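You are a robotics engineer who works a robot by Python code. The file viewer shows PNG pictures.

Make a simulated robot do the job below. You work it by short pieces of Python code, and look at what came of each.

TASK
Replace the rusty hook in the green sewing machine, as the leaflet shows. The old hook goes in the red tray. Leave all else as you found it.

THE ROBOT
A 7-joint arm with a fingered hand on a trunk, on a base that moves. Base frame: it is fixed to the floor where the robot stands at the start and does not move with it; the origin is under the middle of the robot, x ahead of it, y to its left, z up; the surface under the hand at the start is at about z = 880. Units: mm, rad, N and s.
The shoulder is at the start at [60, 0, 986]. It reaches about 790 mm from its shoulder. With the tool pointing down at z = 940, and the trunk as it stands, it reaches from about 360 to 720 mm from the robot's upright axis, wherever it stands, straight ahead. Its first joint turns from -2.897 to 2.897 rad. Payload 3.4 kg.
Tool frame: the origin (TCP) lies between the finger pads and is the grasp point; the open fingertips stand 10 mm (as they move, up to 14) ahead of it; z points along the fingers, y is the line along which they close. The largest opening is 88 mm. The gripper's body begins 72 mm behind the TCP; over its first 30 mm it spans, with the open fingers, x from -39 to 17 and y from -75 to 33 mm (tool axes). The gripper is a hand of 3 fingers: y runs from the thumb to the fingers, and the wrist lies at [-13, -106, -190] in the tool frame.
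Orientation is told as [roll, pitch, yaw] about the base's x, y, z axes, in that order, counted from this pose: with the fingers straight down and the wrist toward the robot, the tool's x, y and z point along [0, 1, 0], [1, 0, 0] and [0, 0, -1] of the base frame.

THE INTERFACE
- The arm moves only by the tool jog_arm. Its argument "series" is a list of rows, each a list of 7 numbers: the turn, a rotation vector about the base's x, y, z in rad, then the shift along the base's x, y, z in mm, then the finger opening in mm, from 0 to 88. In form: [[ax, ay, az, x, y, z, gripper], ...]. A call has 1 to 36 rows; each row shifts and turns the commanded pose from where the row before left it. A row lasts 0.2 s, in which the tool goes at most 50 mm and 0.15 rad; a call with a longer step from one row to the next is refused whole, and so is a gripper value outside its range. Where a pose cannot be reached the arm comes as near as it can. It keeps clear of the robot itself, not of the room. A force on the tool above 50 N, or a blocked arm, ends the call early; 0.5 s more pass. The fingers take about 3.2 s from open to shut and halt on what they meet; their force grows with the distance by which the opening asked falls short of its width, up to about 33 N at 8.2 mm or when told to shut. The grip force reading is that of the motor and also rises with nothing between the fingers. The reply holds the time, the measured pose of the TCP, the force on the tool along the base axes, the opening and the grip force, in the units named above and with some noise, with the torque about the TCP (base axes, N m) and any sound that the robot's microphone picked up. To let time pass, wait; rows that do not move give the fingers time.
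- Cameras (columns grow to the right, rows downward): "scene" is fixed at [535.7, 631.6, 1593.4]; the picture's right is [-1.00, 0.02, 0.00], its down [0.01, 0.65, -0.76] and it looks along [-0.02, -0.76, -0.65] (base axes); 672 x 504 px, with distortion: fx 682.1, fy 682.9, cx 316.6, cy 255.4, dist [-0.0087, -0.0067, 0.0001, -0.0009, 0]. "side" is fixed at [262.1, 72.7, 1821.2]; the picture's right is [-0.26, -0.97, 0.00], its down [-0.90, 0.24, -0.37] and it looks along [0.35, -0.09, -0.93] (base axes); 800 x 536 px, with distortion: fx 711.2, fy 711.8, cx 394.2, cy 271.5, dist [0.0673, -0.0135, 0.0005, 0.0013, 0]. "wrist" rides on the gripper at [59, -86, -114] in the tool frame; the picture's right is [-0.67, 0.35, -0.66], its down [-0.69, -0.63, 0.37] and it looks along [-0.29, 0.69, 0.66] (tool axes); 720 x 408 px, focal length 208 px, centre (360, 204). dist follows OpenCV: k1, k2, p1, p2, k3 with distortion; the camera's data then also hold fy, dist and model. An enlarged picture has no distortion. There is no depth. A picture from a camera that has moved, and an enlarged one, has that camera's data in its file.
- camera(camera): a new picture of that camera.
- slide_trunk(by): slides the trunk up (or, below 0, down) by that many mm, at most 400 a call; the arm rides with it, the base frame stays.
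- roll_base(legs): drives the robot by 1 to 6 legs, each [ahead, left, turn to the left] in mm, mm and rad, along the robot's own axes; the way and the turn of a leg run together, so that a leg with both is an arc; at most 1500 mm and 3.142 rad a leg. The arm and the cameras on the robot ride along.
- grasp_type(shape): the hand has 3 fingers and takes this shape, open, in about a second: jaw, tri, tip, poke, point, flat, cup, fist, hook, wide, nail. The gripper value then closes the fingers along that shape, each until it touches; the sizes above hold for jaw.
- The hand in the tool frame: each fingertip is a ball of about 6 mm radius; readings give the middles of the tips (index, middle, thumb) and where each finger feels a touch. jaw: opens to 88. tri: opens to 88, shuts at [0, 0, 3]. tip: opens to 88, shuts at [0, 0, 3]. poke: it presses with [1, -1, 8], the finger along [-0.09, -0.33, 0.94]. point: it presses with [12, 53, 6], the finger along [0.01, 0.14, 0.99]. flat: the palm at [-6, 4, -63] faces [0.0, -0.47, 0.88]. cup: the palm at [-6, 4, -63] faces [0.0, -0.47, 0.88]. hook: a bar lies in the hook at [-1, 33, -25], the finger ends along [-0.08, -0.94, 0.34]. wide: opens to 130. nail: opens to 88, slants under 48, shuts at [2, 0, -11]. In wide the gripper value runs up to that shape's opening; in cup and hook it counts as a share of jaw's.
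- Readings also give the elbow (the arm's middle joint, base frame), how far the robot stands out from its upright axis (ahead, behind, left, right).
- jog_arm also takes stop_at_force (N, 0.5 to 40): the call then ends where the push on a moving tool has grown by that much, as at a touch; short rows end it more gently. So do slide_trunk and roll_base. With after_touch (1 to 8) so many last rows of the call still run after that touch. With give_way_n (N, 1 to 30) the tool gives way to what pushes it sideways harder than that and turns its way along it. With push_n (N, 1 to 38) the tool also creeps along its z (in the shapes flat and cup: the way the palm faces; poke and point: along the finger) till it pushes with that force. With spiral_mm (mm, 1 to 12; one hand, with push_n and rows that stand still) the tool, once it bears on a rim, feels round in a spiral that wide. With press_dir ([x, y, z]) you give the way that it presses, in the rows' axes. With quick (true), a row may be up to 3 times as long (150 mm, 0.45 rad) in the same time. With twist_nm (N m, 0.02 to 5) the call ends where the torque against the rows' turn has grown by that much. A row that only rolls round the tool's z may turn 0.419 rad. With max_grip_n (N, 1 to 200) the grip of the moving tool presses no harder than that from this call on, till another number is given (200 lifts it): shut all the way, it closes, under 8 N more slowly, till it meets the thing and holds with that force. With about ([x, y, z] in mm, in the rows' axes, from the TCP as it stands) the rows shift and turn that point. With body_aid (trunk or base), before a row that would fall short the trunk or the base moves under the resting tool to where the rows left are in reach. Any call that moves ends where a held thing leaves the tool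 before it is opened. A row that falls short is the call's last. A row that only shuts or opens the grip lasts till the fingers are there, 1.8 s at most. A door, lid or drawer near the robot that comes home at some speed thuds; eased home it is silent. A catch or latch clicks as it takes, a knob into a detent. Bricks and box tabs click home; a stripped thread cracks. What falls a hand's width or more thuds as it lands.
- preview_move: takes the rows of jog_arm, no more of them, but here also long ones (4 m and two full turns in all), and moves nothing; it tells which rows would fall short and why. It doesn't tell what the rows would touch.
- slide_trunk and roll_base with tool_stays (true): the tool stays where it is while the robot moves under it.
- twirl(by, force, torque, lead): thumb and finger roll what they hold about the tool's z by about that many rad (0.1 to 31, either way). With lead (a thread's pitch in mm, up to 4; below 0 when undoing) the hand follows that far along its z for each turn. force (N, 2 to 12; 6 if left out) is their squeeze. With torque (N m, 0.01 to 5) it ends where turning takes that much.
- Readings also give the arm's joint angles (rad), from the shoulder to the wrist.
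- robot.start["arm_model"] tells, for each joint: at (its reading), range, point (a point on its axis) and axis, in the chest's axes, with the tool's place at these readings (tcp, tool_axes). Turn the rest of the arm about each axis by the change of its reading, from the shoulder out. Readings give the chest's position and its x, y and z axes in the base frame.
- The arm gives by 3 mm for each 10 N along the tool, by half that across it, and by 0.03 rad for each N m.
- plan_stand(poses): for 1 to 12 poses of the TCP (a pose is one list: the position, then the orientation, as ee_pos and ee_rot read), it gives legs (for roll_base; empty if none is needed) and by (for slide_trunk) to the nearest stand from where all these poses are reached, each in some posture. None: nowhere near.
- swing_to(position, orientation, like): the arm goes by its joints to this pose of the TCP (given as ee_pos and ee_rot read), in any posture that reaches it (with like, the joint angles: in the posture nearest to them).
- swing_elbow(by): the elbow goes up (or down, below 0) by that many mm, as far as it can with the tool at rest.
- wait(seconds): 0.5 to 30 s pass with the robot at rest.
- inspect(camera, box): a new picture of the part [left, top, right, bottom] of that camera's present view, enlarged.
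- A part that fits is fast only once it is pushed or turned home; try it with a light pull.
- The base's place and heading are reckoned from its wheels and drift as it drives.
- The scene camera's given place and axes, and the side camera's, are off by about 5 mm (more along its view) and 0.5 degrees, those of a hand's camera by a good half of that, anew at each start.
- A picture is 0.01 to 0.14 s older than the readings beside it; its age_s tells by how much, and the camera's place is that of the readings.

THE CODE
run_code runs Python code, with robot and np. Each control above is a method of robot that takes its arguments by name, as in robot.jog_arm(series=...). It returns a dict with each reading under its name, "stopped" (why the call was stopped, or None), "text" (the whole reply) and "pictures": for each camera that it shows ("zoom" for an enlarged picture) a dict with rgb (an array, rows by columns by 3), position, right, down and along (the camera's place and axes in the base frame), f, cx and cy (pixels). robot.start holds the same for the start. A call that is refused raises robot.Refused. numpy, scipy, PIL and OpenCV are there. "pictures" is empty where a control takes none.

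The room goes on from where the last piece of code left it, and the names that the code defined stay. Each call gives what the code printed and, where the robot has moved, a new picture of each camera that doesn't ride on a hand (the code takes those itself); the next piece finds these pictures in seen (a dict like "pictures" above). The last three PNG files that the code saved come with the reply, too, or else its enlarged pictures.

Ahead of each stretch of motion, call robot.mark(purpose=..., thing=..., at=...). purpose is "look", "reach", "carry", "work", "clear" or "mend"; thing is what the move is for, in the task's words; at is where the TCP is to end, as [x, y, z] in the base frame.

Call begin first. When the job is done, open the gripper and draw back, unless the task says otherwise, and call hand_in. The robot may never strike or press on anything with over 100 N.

Request:
begin()

```text
The code runs in /workdir/runs/start0.
clock: 0.0
ee_pos: [349.4, -132.5, 1134.9]
ee_rot: [0.001, 0.0, 0.0]
force: [0.8, 0.2, 0.6]
torque: [-0.01, 0.01, 0.01]
finger_gap: 87.6
gripper_force: 0.0
shape: jaw
fingertips: [[4.9, 48.5, 1.6], [-9.0, 49.9, 2.8], [-0.3, -49.8, 1.4]]
joint angles: [0.307, -0.4, -0.243, 1.792, 0.25, 1.187, -0.586]
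elbow: [-10.5, 15.3, 1239.0]
trunk travel left (down, up): [-459.0, 131.0]
robot x, y, heading: [-0.0, 4.8, -0.003]
stands out: [414.0, 263.0, 281.0, 277.0]
chest position: [-0.5, 1.4, 986.7]
chest axes: [[1.0, 0.0, 0.0008], [0.0, 1.0, -0.0004], [-0.0008, 0.0004, 1.0]]
at 0 s; pictures: scene, side
```

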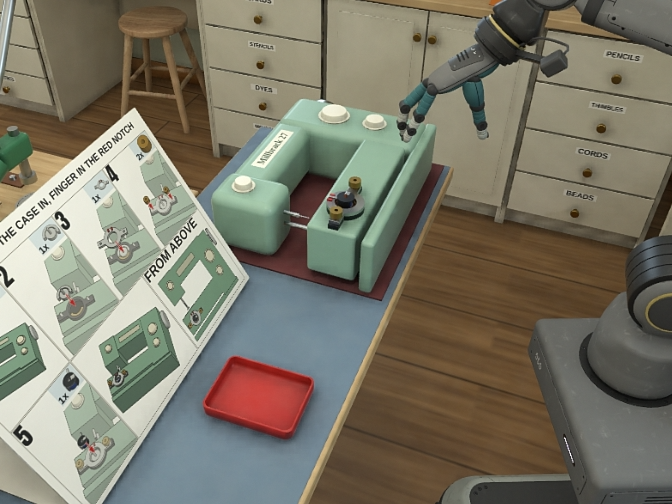

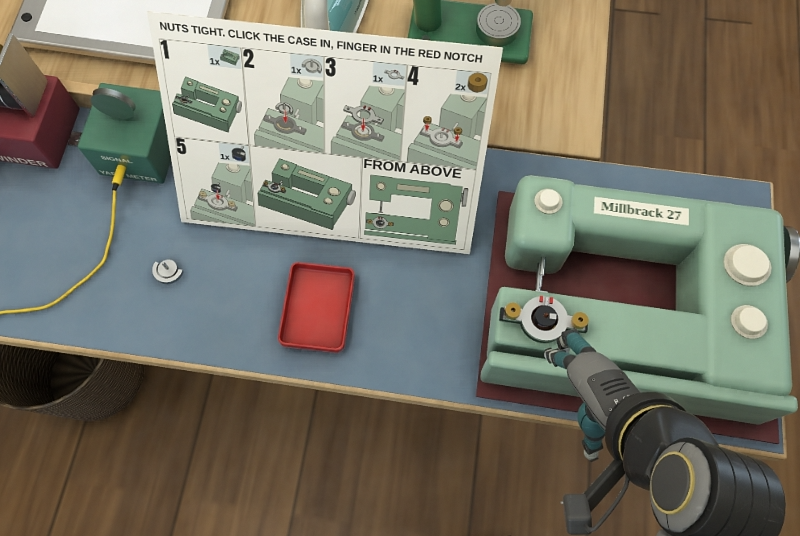

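```python
from PIL import Image
import json
print({k:v for k,v in robot.start.items() if k not in('pictures','text')})
for k,v in robot.start['pictures'].items(): print(k,{a:b for a,b in v.items() if a!='rgb'})
def insp(cam,box,name):
    r=robot.inspect(camera=cam,box=box); p=r['pictures']['zoom']; Image.fromarray(p['rgb']).save(name); print(name,p['rgb'].shape,{a:b for a,b in p.items() if a!='rgb'}); return p
a=insp('side',[145,10,505,260],'a.png')
b=insp('side',[485,275,605,355],'b.png')
c=insp('scene',[300,165,390,235],'c.png')
```

```text
{'stopped': None, 'clock': 0.0, 'ee_pos': [349.4, -132.5, 1134.9], 'ee_rot': [0.001, 0.0, 0.0], 'force': [0.8, 0.2, 0.6], 'torque': [-0.01, 0.01, 0.01], 'finger_gap': 87.6, 'gripper_force': 0.0, 'shape': 'jaw', 'fingertips': [[4.9, 48.5, 1.6], [-9.0, 49.9, 2.8], [-0.3, -49.8, 1.4]], 'joint angles': [0.307, -0.4, -0.243, 1.792, 0.25, 1.187, -0.586], 'elbow': [-10.5, 15.3, 1239.0], 'trunk travel left (down, up)': [-459.0, 131.0], 'robot x, y, heading': [-0.0, 4.8, -0.003], 'stands out': [414.0, 263.0, 281.0, 277.0], 'chest position': [-0.5, 1.4, 986.7], 'chest axes': [[1.0, 0.0, 0.0008], [0.0, 1.0, -0.0004], [-0.0008, 0.0004, 1.0]], 'arm_model': {'at': [0.30753, -0.39898, -0.24225, 1.79245, 0.24976, 1.18647, -0.58643], 'range': [[-2.86234, 2.86234], [-1.46608, 2.05949], [-2.56563, 2.56563], [0.03491, 2.56563], [-2.86234, 2.86234], [-2.00713, 2.00713], [-3.00197, 3.00197]], 'point': [[60.6, -0.3, -153.2], [60.8, -0.4, 0.3], [31.9, 8.8, 72.3], [-8.7, 13.0, 253.2], [68.5, -37.8, 303.2], [246.5, -146.2, 337.9], [288.5, -146.2, 282.0]], 'axis': [[-0.0008, 0.0004, -1.0], [0.3027, 0.9531, 0.0001], [-0.3696, 0.1173, 0.9218], [0.5046, 0.8583, 0.0931], [0.8424, -0.5131, 0.1645], [0.4423, 0.8328, 0.3329], [0.6012, 0.0001, -0.7991]], 'slides':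 [False, False, False, False, False, False, False], 'tcp': [352.2, -133.5, 148.0], 'tool_axes': [[0.0002, 1.0, 0.0003], [1.0, -0.0002, -0.0008], [-0.0008, 0.0003, -1.0]]}}
scene {'position': array([ 535.7,  631.6, 1593.4]), 'right': array([-0.9997,  0.0228,  0.    ]), 'down': array([ 0.0148,  0.651 , -0.7589]), 'along': array([-0.0173, -0.7587, -0.6512]), 'f': 682.1, 'cx': 316.6, 'cy': 255.4, 'fy': 682.9, 'dist': array([-0.0087, -0.0067,  0.0001, -0.0009,  0.    ]), 'model': 'radial', 'age_s': 0.05}
wrist {'position': array([ 265.4,  -74.4, 1248.3]), 'right': array([ 0.3483, -0.6699,  0.6556]), 'down': array([-0.6293, -0.6855, -0.3663]), 'along': array([ 0.6948, -0.2851, -0.6604]), 'f': 207.7, 'cx': 360.0, 'cy': 204.0, 'age_s': 0.05}
side {'position': array([ 262.1,   72.7, 1821.2]), 'right': array([-0.2559, -0.9667,  0.    ]), 'down': array([-0.8998,  0.2382, -0.3654]), 'along': array([ 0.3533, -0.0935, -0.9308]), 'f': 711.2, 'cx': 394.2, 'cy': 271.5, 'fy': 711.8, 'dist': array([ 0.0673, -0.0135,  0.0005,  0.0013,  0.    ]), 'model': 'radial', 'age_s': 0.036}
a.png (538, 800, 3) {'position': array([ 262.1,   72.7, 1821.2]), 'right': array([-0.2559, -0.9667,  0.    ]), 'down': array([-0.8998,  0.2382, -0.3654]), 'along': array([ 0.3533, -0.0935, -0.9308]), 'f': 1544.3, 'cx': 548.6, 'cy': 562.4, 'age_s': 0.036}
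b.png (538, 800, 3) {'position': array([ 262.1,   72.7, 1821.2]), 'right': array([-0.2559, -0.9667,  0.    ]), 'down': array([-0.8998,  0.2382, -0.3654]), 'along': array([ 0.3533, -0.0935, -0.9308]), 'f': 4788.4, 'cx': -609.7, 'cy': -23.1, 'age_s': 0.036}
c.png (506, 672, 3) {'position': array([ 535.7,  631.6, 1593.4]), 'right': array([-0.9997,  0.0228,  0.    ]), 'down': array([ 0.0148,  0.651 , -0.7589]), 'along': array([-0.0173, -0.7587, -0.6512]), 'f': 4925.4, 'cx': 130.5, 'cy': 652.5, 'age_s': 0.05}
at 0 s; pictures: a.png, b.png, c.png
```

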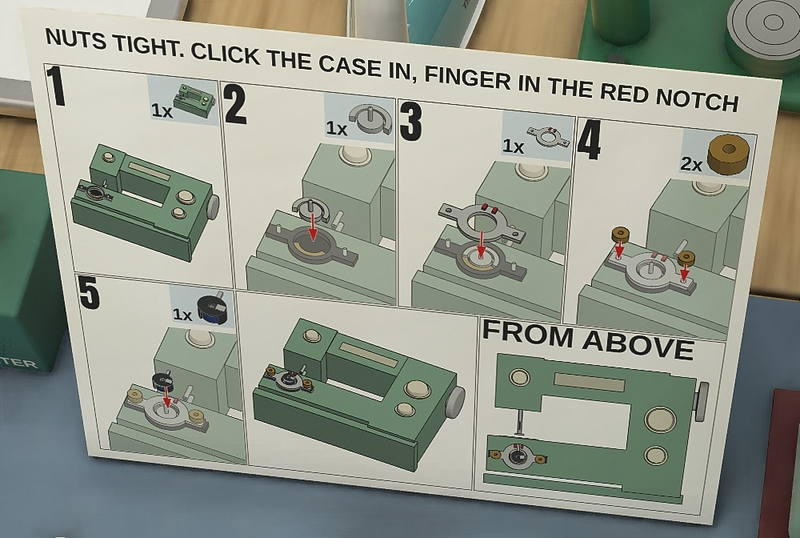

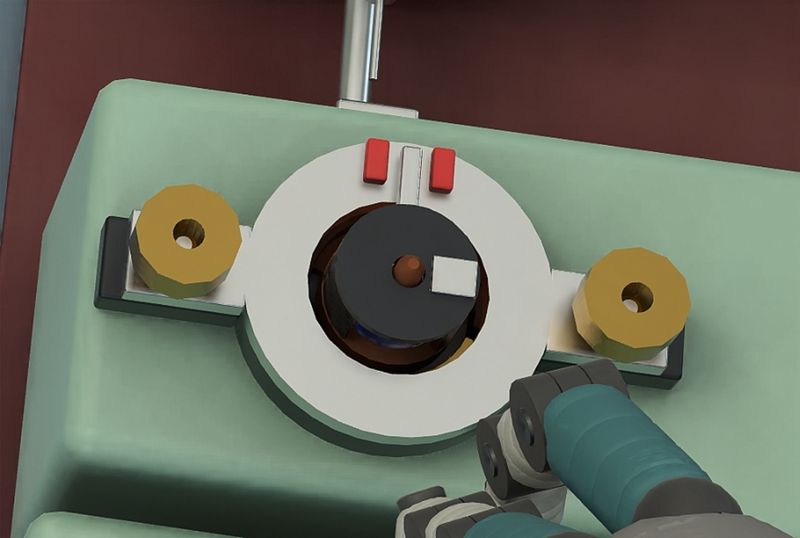

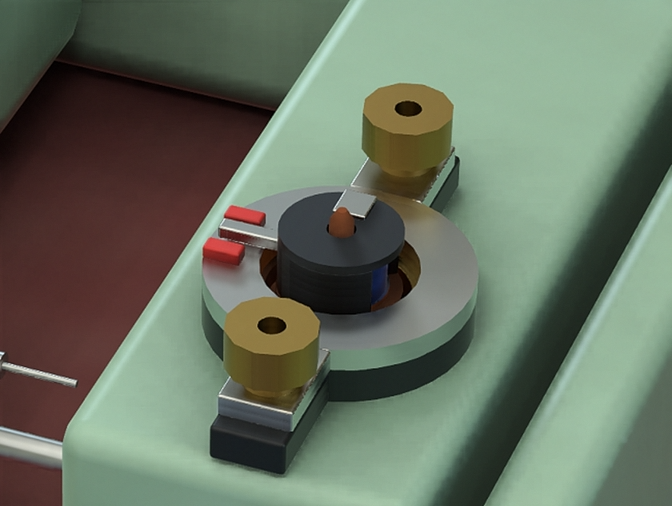

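```python
a=insp('side',[240,48,330,158],'a.png')
b=insp('side',[322,55,412,165],'b.png')
c=insp('side',[402,62,492,172],'c.png')
```

```text
a.png (538, 800, 3) {'position': array([ 262.1,   72.7, 1821.2]), 'right': array([-0.2559, -0.9667,  0.    ]), 'down': array([-0.8998,  0.2382, -0.3654]), 'along': array([ 0.3533, -0.0935, -0.9308]), 'f': 3508.8, 'cx': 936.5, 'cy': 1094.9, 'age_s': 0.036}
b.png (538, 800, 3) {'position': array([ 262.1,   72.7, 1821.2]), 'right': array([-0.2559, -0.9667,  0.    ]), 'down': array([-0.8998,  0.2382, -0.3654]), 'along': array([ 0.3533, -0.0935, -0.9308]), 'f': 3511.4, 'cx': 534.0, 'cy': 1062.1, 'age_s': 0.036}
c.png (538, 800, 3) {'position': array([ 262.1,   72.7, 1821.2]), 'right': array([-0.2559, -0.9667,  0.    ]), 'down': array([-0.8998,  0.2382, -0.3654]), 'along': array([ 0.3533, -0.0935, -0.9308]), 'f': 3503.7, 'cx': 140.8, 'cy': 1025.7, 'age_s': 0.036}
at 0 s; pictures: a.png, b.png, c.png
```

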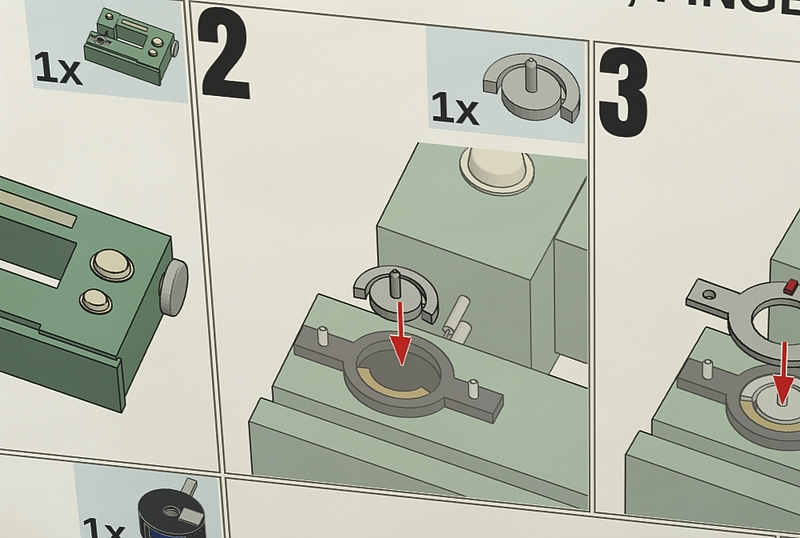

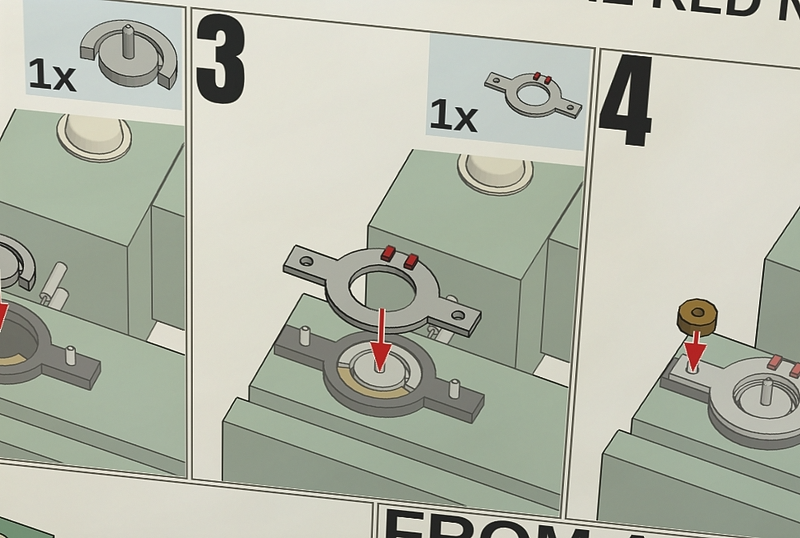

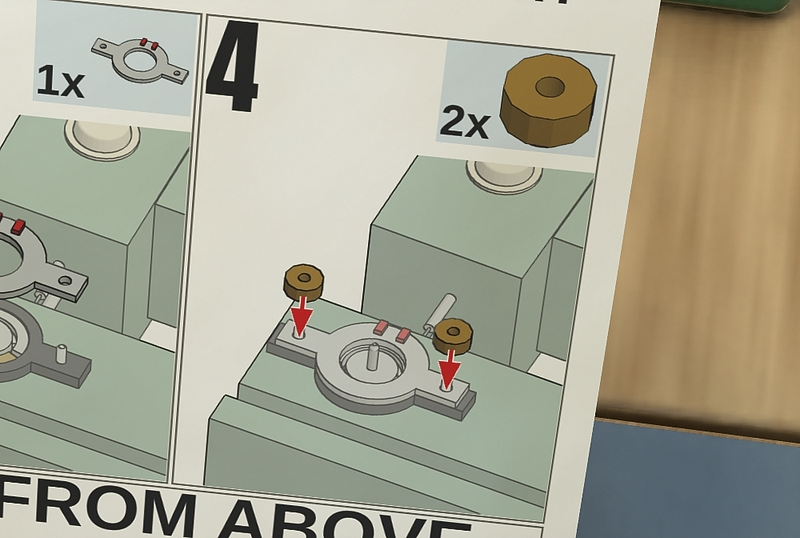

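```python
a=insp('side',[170,135,260,230],'a.png')
b=insp('side',[358,200,418,240],'b.png')
c=insp('side',[137,250,197,290],'c.png')
```

```text
a.png (538, 800, 3) {'position': array([ 262.1,   72.7, 1821.2]), 'right': array([-0.2559, -0.9667,  0.    ]), 'down': array([-0.8998,  0.2382, -0.3654]), 'along': array([ 0.3533, -0.0935, -0.9308]), 'f': 4040.6, 'cx': 1413.2, 'cy': 771.9, 'age_s': 0.036}
b.png (538, 800, 3) {'position': array([ 262.1,   72.7, 1821.2]), 'right': array([-0.2559, -0.9667,  0.    ]), 'down': array([-0.8998,  0.2382, -0.3654]), 'along': array([ 0.3533, -0.0935, -0.9308]), 'f': 9480.9, 'cx': 482.7, 'cy': 954.4, 'age_s': 0.036}
c.png (538, 800, 3) {'position': array([ 262.1,   72.7, 1821.2]), 'right': array([-0.2559, -0.9667,  0.    ]), 'down': array([-0.8998,  0.2382, -0.3654]), 'along': array([ 0.3533, -0.0935, -0.9308]), 'f': 9621.0, 'cx': 3455.3, 'cy': 289.3, 'age_s': 0.036}
at 0 s; pictures: a.png, b.png, c.png
```

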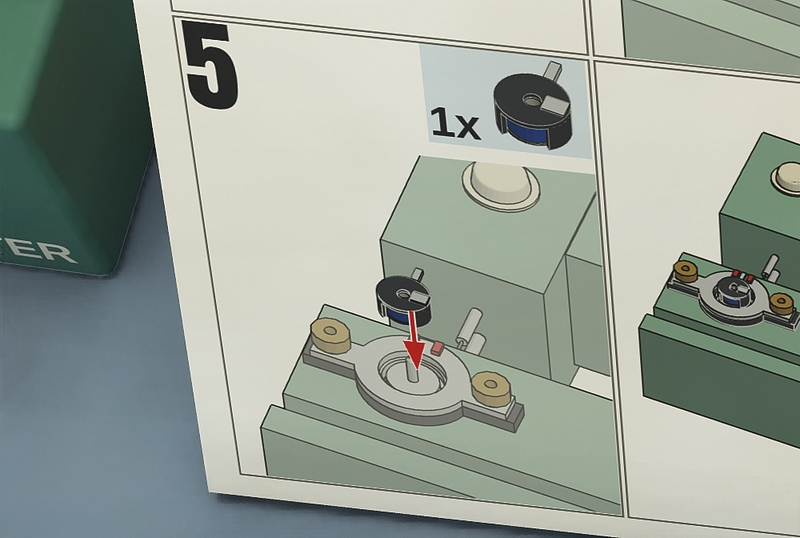

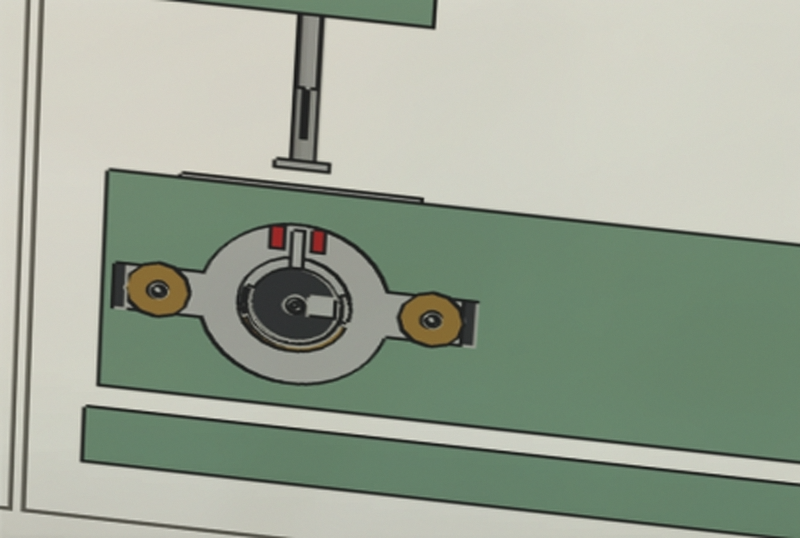

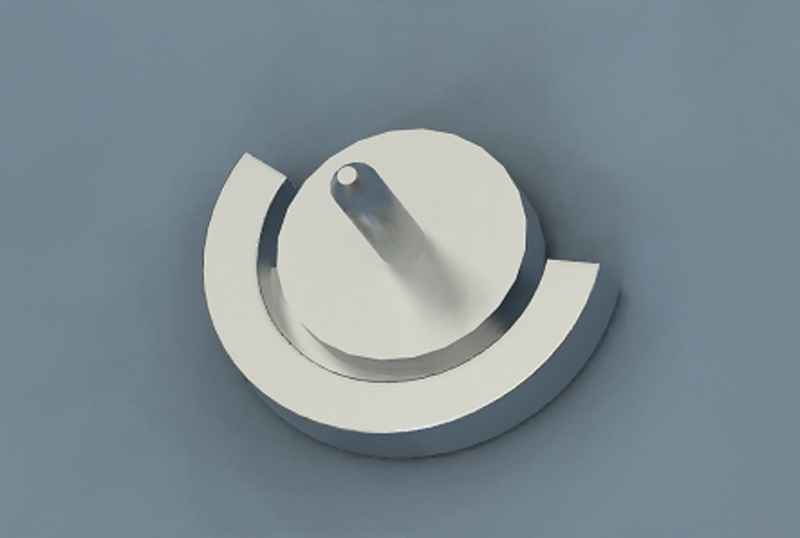

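```python
Image.fromarray(robot.start['pictures']['wrist']['rgb']).save('c.png')
S1=insp('side',[495,285,595,352],'a.png')
C1=insp('scene',[310,170,385,232],'b.png')
```

```text
a.png (538, 800, 3) {'position': array([ 262.1,   72.7, 1821.2]), 'right': array([-0.2559, -0.9667,  0.    ]), 'down': array([-0.8998,  0.2382, -0.3654]), 'along': array([ 0.3533, -0.0935, -0.9308]), 'f': 5721.8, 'cx': -806.8, 'cy': -107.8, 'age_s': 0.036}
b.png (506, 672, 3) {'position': array([ 535.7,  631.6, 1593.4]), 'right': array([-0.9997,  0.0228,  0.    ]), 'down': array([ 0.0148,  0.651 , -0.7589]), 'along': array([-0.0173, -0.7587, -0.6512]), 'f': 5567.6, 'cx': 83.4, 'cy': 696.2, 'age_s': 0.05}
at 0 s; pictures: c.png, a.png, b.png
```

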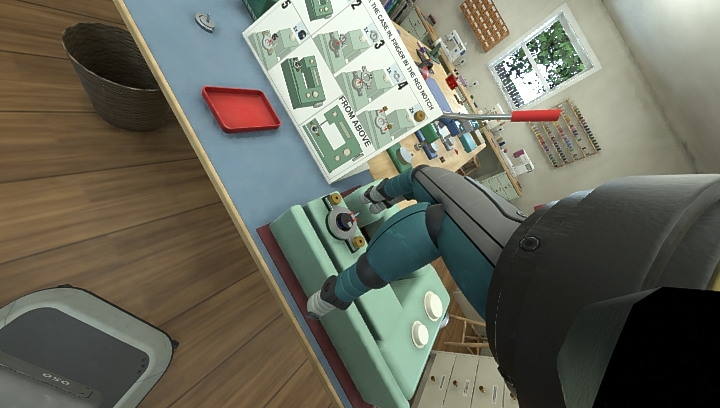

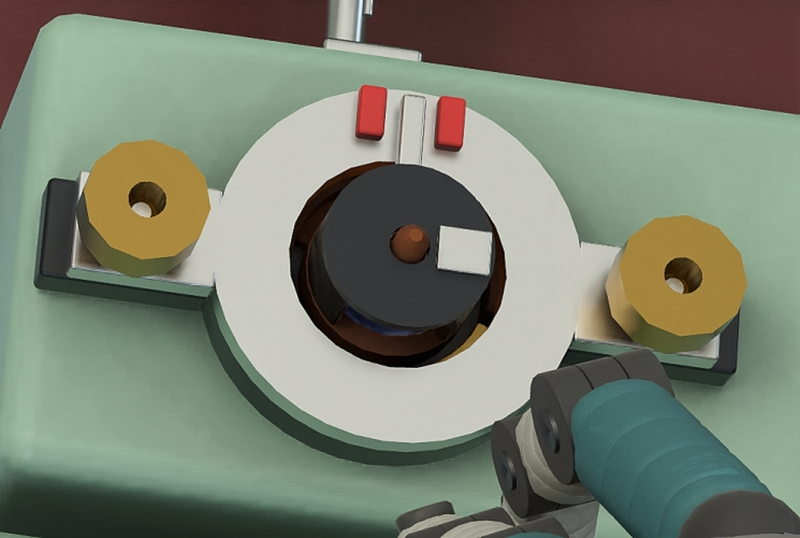

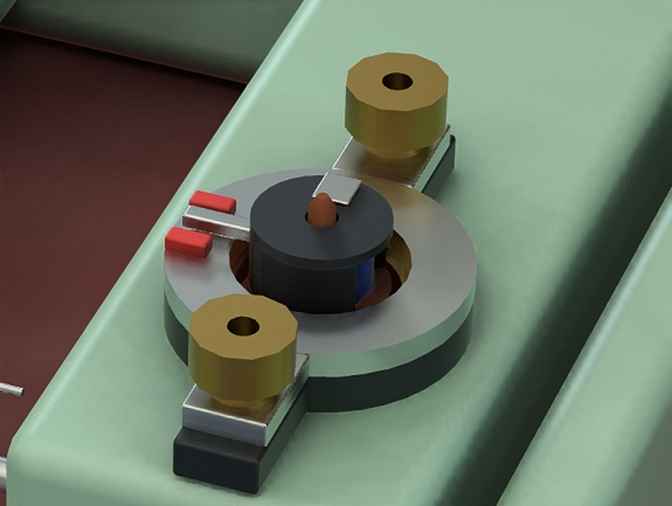

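```python
import cv2
from scipy.spatial.transform import Rotation as Rot
np.set_printoptions(precision=2,suppress=True)
def ray(p,u,v):
    if 'dist' in p:
        K=np.array([[p['f'],0,p['cx']],[0,p['fy'],p['cy']],[0,0,1]])
        x,y=cv2.undistortPoints(np.array([[[u,v]]],float),K,np.array(p['dist']))[0,0]
    else: x,y=(u-p['cx'])/p['f'],(v-p['cy'])/p['f']
    d=np.array(p['along'])+x*np.array(p['right'])+y*np.array(p['down'])
    return np.array(p['position'],float),d/np.linalg.norm(d)
def tri(*obs):
    A=np.zeros((3,3));b=np.zeros(3);rs=[ray(*o) for o in obs]
    for o,d in rs:
        M=np.eye(3)-np.outer(d,d);A+=M;b+=M@o
    X=np.linalg.solve(A,b)
    return X,[round(float(np.linalg.norm(np.cross(X-o,d))),2) for o,d in rs]
def onz(p,u,v,z):
    o,d=ray(p,u,v);return o+d*(z-o[2])/d[2]
def proj(p,X):
    q=np.array(X,float)-p['position'];z=q@p['along'];x=q@p['right']/z;y=q@p['down']/z
    if 'dist' in p:
        k1,k2,p1,p2,k3=p['dist'];r=x*x+y*y;s=1+k1*r+k2*r*r
        x,y=x*s+2*p1*x*y+p2*(r+2*x*x),y*s+p1*(r+2*y*y)+2*p2*x*y
    return np.array([p['cx']+p['f']*x,p['cy']+p.get('fy',p['f'])*y])
pts={'nutL':((147,198),(243,326)),'nutR':((683.5,274),(397,81)),'pin':((415,234),(323,197)),
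'redL_far_left':((362,86),(165,241)),'redR_near_right':((463,145),(236,200)),'latch':((491,232),(331,174)),'latch2':((438,268),(347,202)),
'fingertip':((404,95),(182,218)),'plateLfar':((80,173),(182,408)),'plateLnear':((71,268),(265,425)),'blackLnear':((36,277),(259,461))}
for k,(a,b) in pts.items(): print(k,*tri((S1,*a),(C1,*b)))
S2=insp('side',[530,320,620,470],'a.png')
C2=insp('scene',[390,85,500,150],'b.png')
```

```text
nutL [ 487.57 -133.1  1018.14] [3.64, 3.64]
nutR [ 456.21 -205.59 1018.7 ] [3.81, 3.81]
pin [ 471.85 -169.25 1019.2 ] [3.63, 3.63]
redL_far_left [ 499.36 -172.91 1007.29] [3.82, 3.82]
redR_near_right [ 486.28 -184.27 1007.98] [3.73, 3.73]
latch [ 469.89 -181.14 1015.83] [3.39, 3.39]
latch2 [ 467.09 -171.85 1016.05] [3.93, 3.93]
fingertip [ 496.11 -178.24 1008.41] [3.87, 3.87]
plateLfar [ 497.92 -128.17 1004.27] [3.81, 3.81]
plateLnear [ 483.82 -122.06 1005.07] [3.86, 3.86]
blackLnear [ 484.97 -117.56 1000.77] [3.87, 3.87]
a.png (538, 800, 3) {'position': array([ 262.1,   72.7, 1821.2]), 'right': array([-0.26, -0.97,  0.  ]), 'down': array([-0.9 ,  0.24, -0.37]), 'along': array([ 0.35, -0.09, -0.93]), 'f': 2572.5, 'cx': -248.6, 'cy': -174.0, 'age_s': 0.036}
b.png (506, 672, 3) {'position': array([ 535.7,  631.6, 1593.4]), 'right': array([-1.  ,  0.02,  0.  ]), 'down': array([ 0.01,  0.65, -0.76]), 'along': array([-0.02, -0.76, -0.65]), 'f': 4152.0, 'cx': -447.2, 'cy': 1092.3, 'age_s': 0.05}
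at 0 s; pictures: a.png, b.png
```

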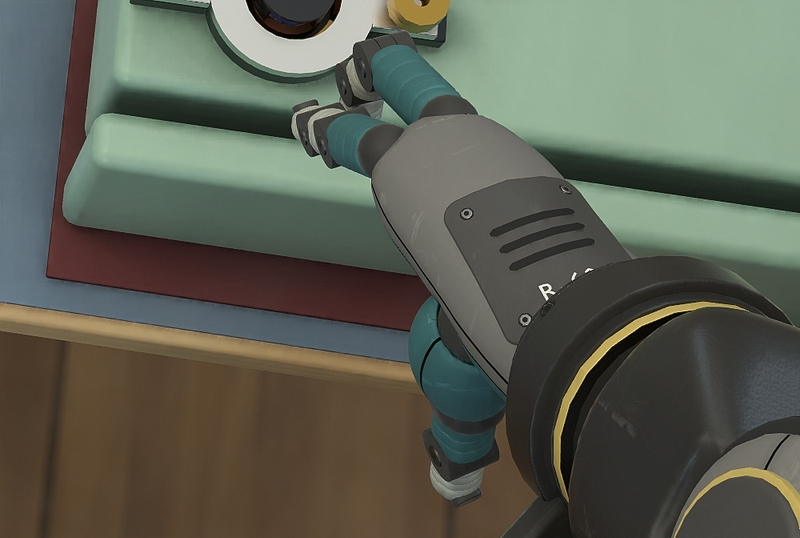

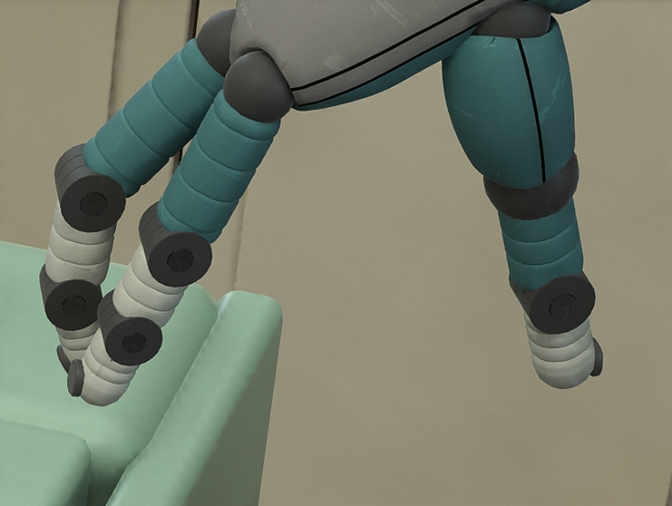

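```python
R0=np.array([[0,1,0],[1,0,0],[0,0,-1.]]).T
def Rof(rpy): return Rot.from_euler('xyz',rpy).as_matrix()@R0
def tips(r): return np.array(r['ee_pos'])+np.array(r['fingertips'])@Rof(r['ee_rot']).T
T0=tips(robot.start);print(T0)
for t in T0: print(proj(S2,t),proj(C2,t),proj(robot.start['pictures']['wrist'],t))
W1=insp('wrist',[295,185,415,255],'a.png')
W2=insp('wrist',[270,268,390,336],'b.png')
W3=insp('wrist',[160,0,280,68],'c.png')
for t in T0: print(proj(W1,t),proj(W2,t))
```

```text
[[ 397.9  -127.6  1133.3 ]
 [ 399.3  -141.5  1132.09]
 [ 299.6  -132.8  1133.5 ]]
[329.49 122.38] [122.39 396.62] [367.25 198.57]
[374.5 106.2] [107.13 367.62] [376.93 208.73]
[474.52 470.85] [580.09 377.53] [316.7  312.23]
a.png (408, 720, 3) {'position': array([ 265.4,  -74.4, 1248.3]), 'right': array([ 0.35, -0.67,  0.66]), 'down': array([-0.63, -0.69, -0.37]), 'along': array([ 0.69, -0.29, -0.66]), 'f': 1210.6, 'cx': 389.1, 'cy': 110.7, 'age_s': 0.05}
b.png (408, 720, 3) {'position': array([ 265.4,  -74.4, 1248.3]), 'right': array([ 0.35, -0.67,  0.66]), 'down': array([-0.63, -0.69, -0.37]), 'along': array([ 0.69, -0.29, -0.66]), 'f': 1246.2, 'cx': 540.0, 'cy': -384.0, 'age_s': 0.05}
c.png (408, 720, 3) {'position': array([ 265.4,  -74.4, 1248.3]), 'right': array([ 0.35, -0.67,  0.66]), 'down': array([-0.63, -0.69, -0.37]), 'along': array([ 0.69, -0.29, -0.66]), 'f': 1246.2, 'cx': 1200.0, 'cy': 1224.0, 'age_s': 0.05}
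[431.38  79.03] [ 583.52 -416.6 ]
[487.78 138.25] [ 641.59 -355.64]
[136.72 741.51] [280.2  265.36]
at 0 s; pictures: a.png, b.png, c.png
```

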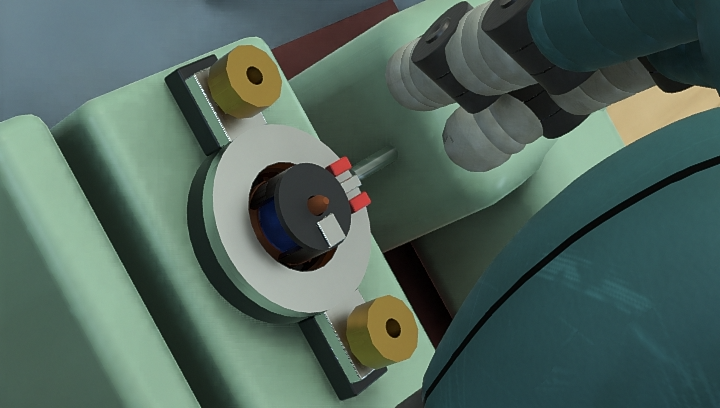

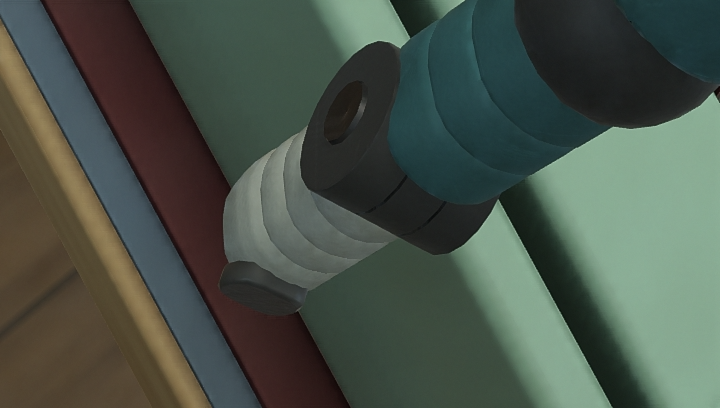

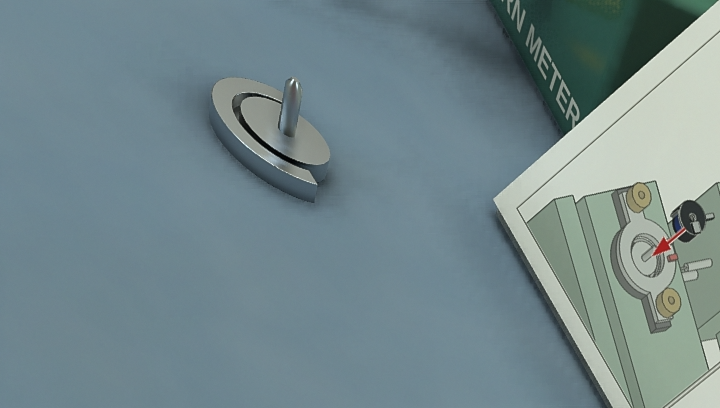

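```python
from PIL import ImageDraw
CAM={k:robot.start['pictures'][k] for k in('scene','side')}
SZ={'scene':(672,504),'side':(800,536),'wrist':(720,408)}
def zoomat(cam,X,mm,name=None):
    p=CAM[cam] if cam!='wrist' else robot.camera(camera='wrist')['pictures']['wrist']
    u,v=proj(p,X);d=(np.array(X)-p['position'])@p['along'];w=mm/2*p['f']/d;W,H=SZ[cam];h=w*H/W
    u=min(max(u,w),W-w);v=min(max(v,h),H-h)
    r=robot.inspect(camera=cam,box=[int(round(x)) for x in(u-w,v-h,u+w,v+h)]);q=r['pictures']['zoom'];q['cam']=cam
    if name: Image.fromarray(q['rgb']).save(name)
    return q
def draw(p,items,name,sc=1):
    im=Image.fromarray(p['rgb']);im=im.resize((im.width*sc,im.height*sc),Image.BICUBIC);d=ImageDraw.Draw(im)
    for X,r in items:
        u,v=proj(p,X)*sc;rr=r*p['f']/((X-p['position'])@p['along'])*sc
        d.ellipse([u-rr,v-rr,u+rr,v+rr],outline=(255,0,255));d.line([u-3,v,u+3,v],fill=(255,0,255));d.line([u,v-3,u,v+3],fill=(255,0,255))
    im.save(name)
Z1=zoomat('scene',T0[0],70,'a.png');Z2=zoomat('scene',T0[2],70,'b.png');Z3=zoomat('side',T0[2],60,'c.png')
print(proj(Z1,T0[0]),proj(Z2,T0[2]),proj(Z3,T0[2]),[z['f']/np.linalg.norm(t-z['position']) for z,t in((Z1,T0[0]),(Z2,T0[2]),(Z3,T0[2]))])
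```

```text
[337.09 253.53] [336.84 252.89] [398.04 266.76] [np.float64(9.426909851941843), np.float64(9.162782310177516), np.float64(12.719443873132121)]
at 0 s; pictures: a.png, b.png, c.png
```

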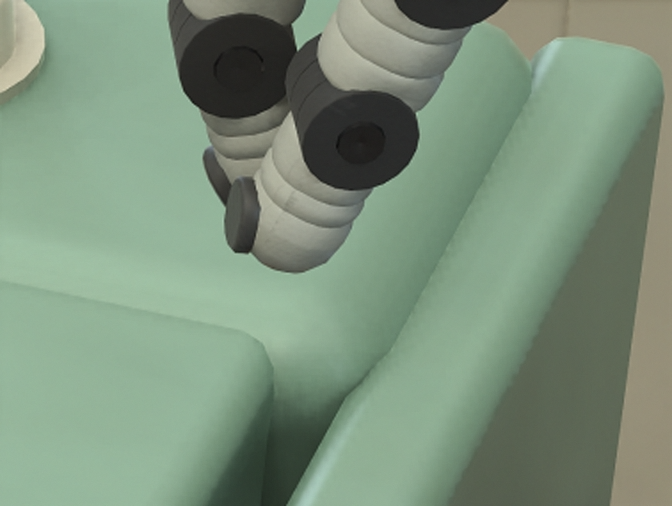

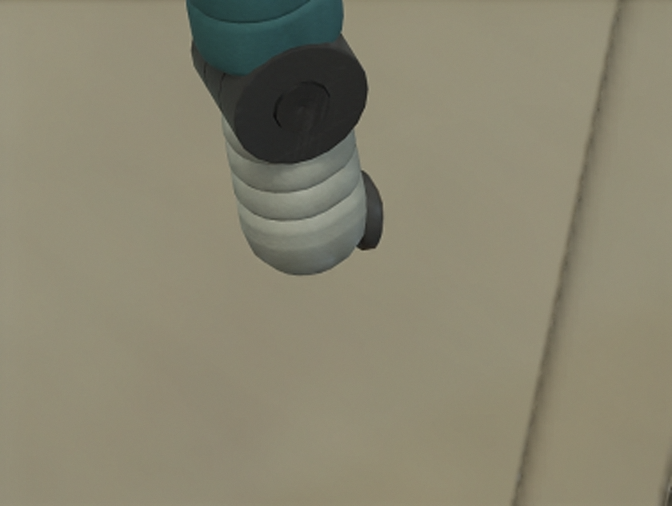

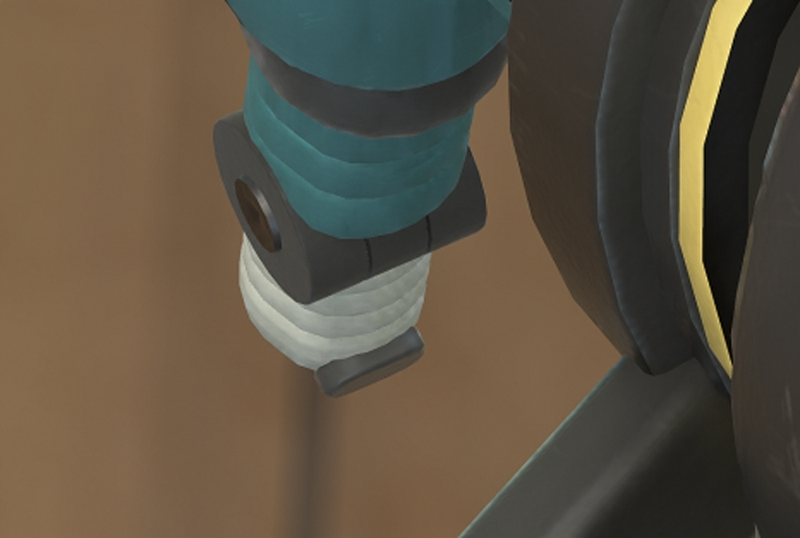

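```python
def sheet(ps,name,cols=2):
    W=max(p['rgb'].shape[1] for p in ps);H=max(p['rgb'].shape[0] for p in ps)
    im=Image.new('RGB',(W*cols,H*((len(ps)+cols-1)//cols)))
    for i,p in enumerate(ps): im.paste(Image.fromarray(p['rgb']),((i%cols)*W,(i//cols)*H))
    im.save(name)
matc=onz(CAM['side'],477,396,882);leafc=onz(CAM['side'],470,253,882);print(matc,leafc)
M1=zoomat('side',matc,80,'a.png');M2=zoomat('scene',matc,90,'b.png');M3=zoomat('wrist',matc,160,'c.png')
```

```text
[419.62 -82.27 882.  ] [ 618.31 -133.83  882.  ]
at 0 s; pictures: a.png, b.png, c.png
```

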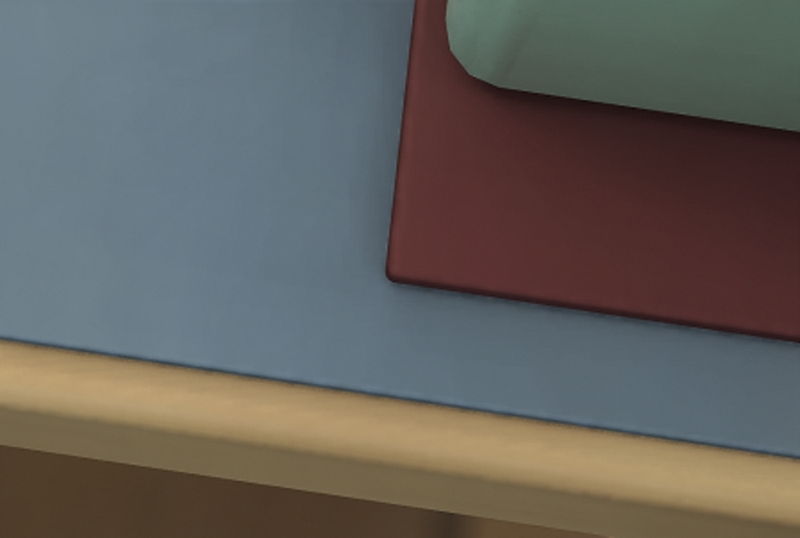

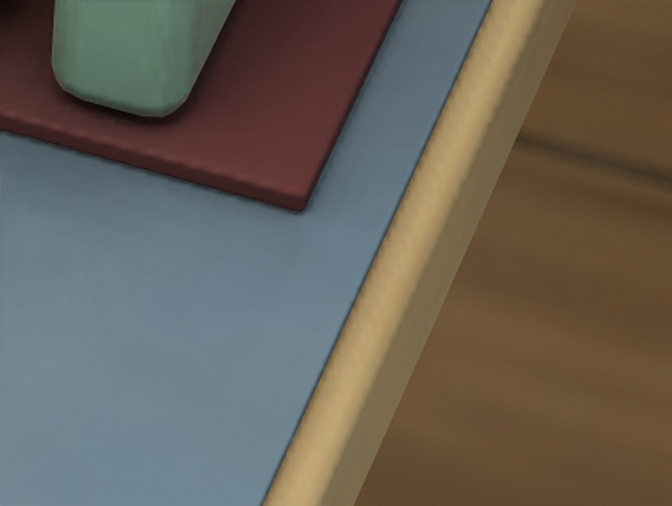

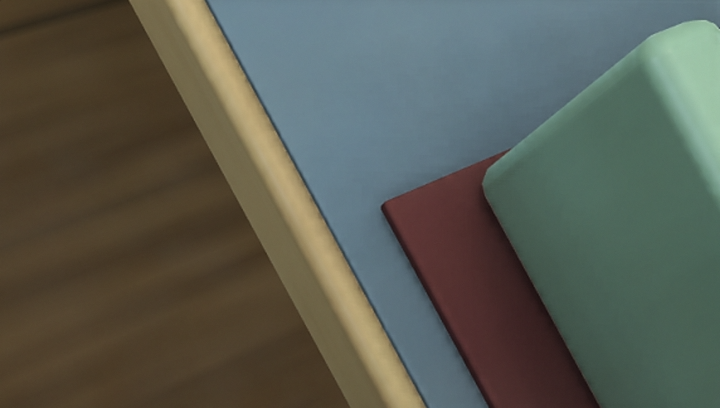

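```python
L1=zoomat('side',leafc,80,'a.png');L2=zoomat('scene',leafc,90,'b.png');L3=zoomat('wrist',leafc,160,'c.png')
```

```text
at 0 s; pictures: a.png, b.png, c.png
```

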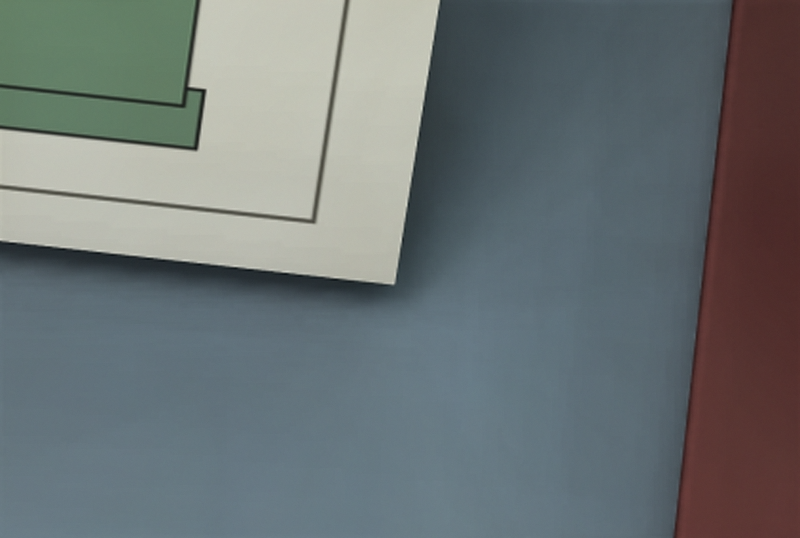

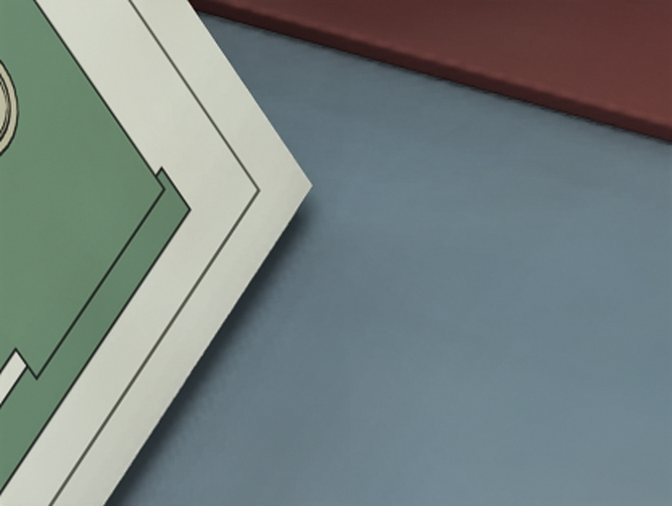

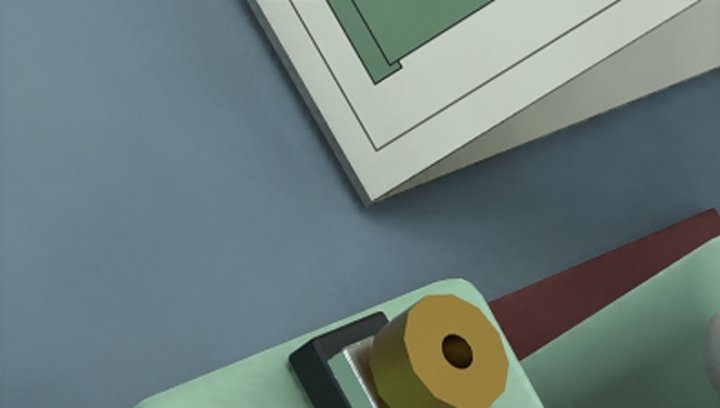

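```python
lt=tri((CAM['side'],501,46),(CAM['scene'],134,109))[0];print(lt)
U1=zoomat('side',lt,80,'a.png');U2=zoomat('scene',lt,90,'b.png');U3=zoomat('wrist',lt,160,'c.png')
```

```text
[ 756.86 -184.83 1150.72]
at 0 s; pictures: a.png, b.png, c.png
```

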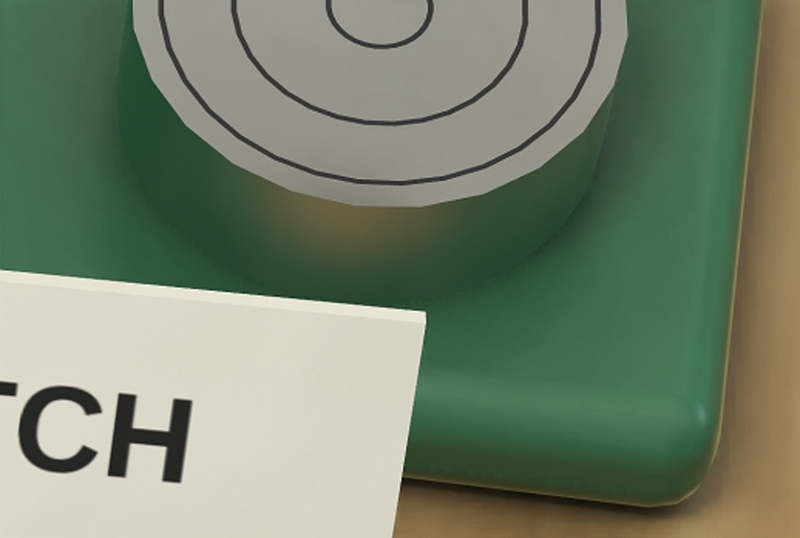

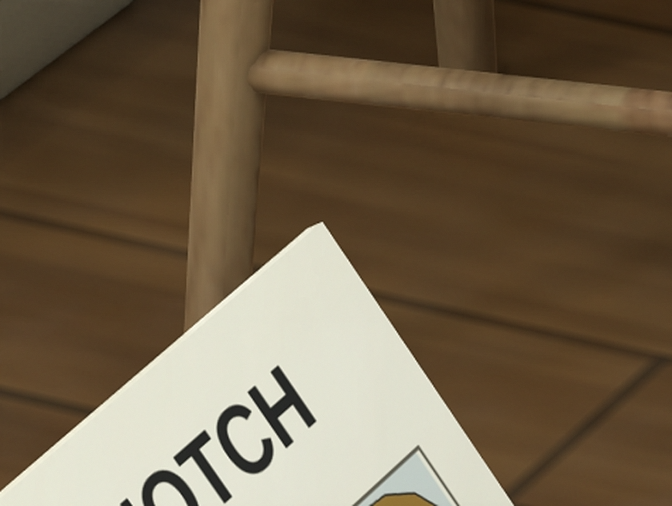

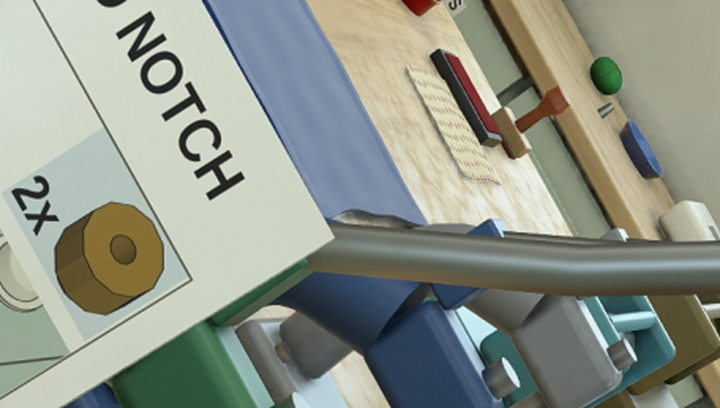

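```python
from scipy.optimize import least_squares
H1=robot.inspect(camera='side',box=[137,250,197,290])['pictures']['zoom']
def camof(p):
    for k in('scene','side'):
        if np.linalg.norm(p['position']-CAM[k]['position'])<1: return k
    return 'wrist'
ERR={k:np.zeros(6) for k in SZ}
def fix(p,E=None):
    e=(E or ERR)[camof(p)];R=np.array([p['right'],p['down'],p['along']]).T
    U,_,Vt=np.linalg.svd(R);R=U@Vt
    q=dict(p);R2=R@Rot.from_rotvec(e[3:]/1000).as_matrix()
    q['position']=p['position']+R@e[:3];q['right'],q['down'],q['along']=R2.T;return q
OBS={'nutL':[(S1,147,198),(C1,243,326),(W1,255,75),(L3,457.5,351)],'nutR':[(S1,683.5,274),(C1,397,81),(W1,393,328)],
'mat':[(M1,387,281),(M2,303,211),(M3,381,206)],'lf':[(L1,315,221),(L2,259,190),(L3,377,151)],'lf2':[(L1,395,284.5),(L2,312.5,185),(L3,371,202)],
'lt':[(U1,426,324),(U2,323,222),(U3,333,238)],'H':[(U1,183,483),(U2,316,415),(U3,210,200)],'newpin':[(H1,346,175),(W3,293,79)],
'latch':[(S1,491,232),(C1,331,173),(W1,345,238)]}
KNOWN=[(Z1,298,222,T0[0],.6),(Z2,302,213,T0[2],.7),(Z3,332,283,T0[2],.8),(W1,419,77,T0[0],.6),(W1,475,138,T0[1],.6),(W2,275,243,T0[2],1.0)]
def perp(p,u,v,X):
    d=(X-p['position'])@p['along'];return (proj(p,X)-[u,v])*d/p['f']
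def ba(show=True,extra=None):
    names=list(OBS);x0=np.concatenate([ERR[k] for k in SZ]+[tri(*[(fix(p),u,v) for p,u,v in OBS[n]])[0] for n in names])
    def f(x):
        E={k:x[6*i:6*i+6] for i,k in enumerate(SZ)};P=dict(zip(names,x[18:].reshape(-1,3)));r=[]
        for k in SZ: r+=list(E[k]/(np.array([3.5,3.5,6,5.5,5.5,5.5])*(0.6 if k=='wrist' else 1)))
        for n in names:
            for p,u,v in OBS[n]: r+=list(perp(fix(p,E),u,v,P[n])/0.25)
        for p,u,v,X,s in KNOWN: r+=list(perp(fix(p,E),u,v,X)/s)
        r.append((P['nutL'][2]-P['nutR'][2])/0.3);r.append((P['mat'][2]-880)/4)
        if extra: r+=extra(P)
        return np.array(r)
    s=least_squares(f,x0);x=s.x
    for i,k in enumerate(SZ): ERR[k]=x[6*i:6*i+6]
    P=dict(zip(names,x[18:].reshape(-1,3)));sd=np.sqrt(np.diag(np.linalg.inv(s.jac.T@s.jac)))[18:].reshape(-1,3)
    if show:
        print('cost',s.cost,ERR)
        for n,d in zip(names,sd): print(n,P[n],'sd',d,[round(float(np.linalg.norm(perp(fix(p),u,v,P[n]))),2) for p,u,v in OBS[n]])
        print([perp(fix(p),u,v,X) for p,u,v,X,s in KNOWN])
    return P
P=ba()
for k,(a,b) in pts.items(): print(k,*tri((fix(S1),*a),(fix(C1),*b)))
```

```text
cost 14.985508902598532 {'scene': array([ 3.53,  1.93,  5.49, -1.16,  1.23, -1.53]), 'side': array([ 4.26,  0.99, -1.63,  2.29, -0.78, -4.36]), 'wrist': array([ 1.26, -0.91, -7.83, -4.85,  1.49,  2.78])}
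nutL [ 486.06 -137.61 1012.52] sd [0.76 0.62 0.87] [0.1, 0.05, 0.12, 0.09]
nutR [ 454.72 -210.85 1012.54] sd [0.68 0.77 0.9 ] [0.07, 0.13, 0.12]
mat [419.04 -85.04 883.92] sd [0.75 0.74 1.33] [0.28, 0.07, 0.27]
lf [ 621.64 -128.26  894.56] sd [1.36 0.98 1.5 ] [0.03, 0.12, 0.11]
lf2 [ 615.18 -135.35  888.61] sd [1.34 0.99 1.53] [0.09, 0.07, 0.11]
lt [ 753.98 -189.63 1147.18] sd [1.76 1.16 1.06] [0.1, 0.1, 0.03]
H [ 753.15 -165.71 1131.29] sd [1.75 1.12 1.06] [0.15, 0.23, 0.08]
newpin [700.73 282.69 909.48] sd [2.09 1.89 1.88] [0.12, 0.1]
latch [ 468.37 -186.19 1009.99] sd [0.72 0.72 0.93] [0.31, 0.25, 0.09]
[array([ 0.42, -0.46]), array([0.59, 0.57]), array([ 0.09, -0.08]), array([0.12, 0.49]), array([-0.11, -0.23]), array([ 0.93, -1.61])]
nutL [ 486.05 -137.59 1012.47] [0.06, 0.06]
nutR [ 454.72 -210.89 1012.6 ] [0.08, 0.08]
pin [ 470.36 -174.13 1013.31] [0.02, 0.02]
redL_far_left [ 497.98 -177.65 1001.52] [0.06, 0.06]
redR_near_right [ 484.88 -189.18 1002.09] [0.03, 0.03]
latch [ 468.41 -186.12 1009.9 ] [0.31, 0.31]
latch2 [ 465.58 -176.78 1010.1 ] [0.27, 0.27]
fingertip [ 494.73 -183.05 1002.6 ] [0.1, 0.1]
plateLfar [ 496.41 -132.56  998.64] [0.19, 0.19]
plateLnear [ 482.26 -126.47  999.37] [0.31, 0.31]
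blackLnear [ 483.39 -121.92  995.1 ] [0.32, 0.32]
at 0 s; pictures: 033_zoom.png
```

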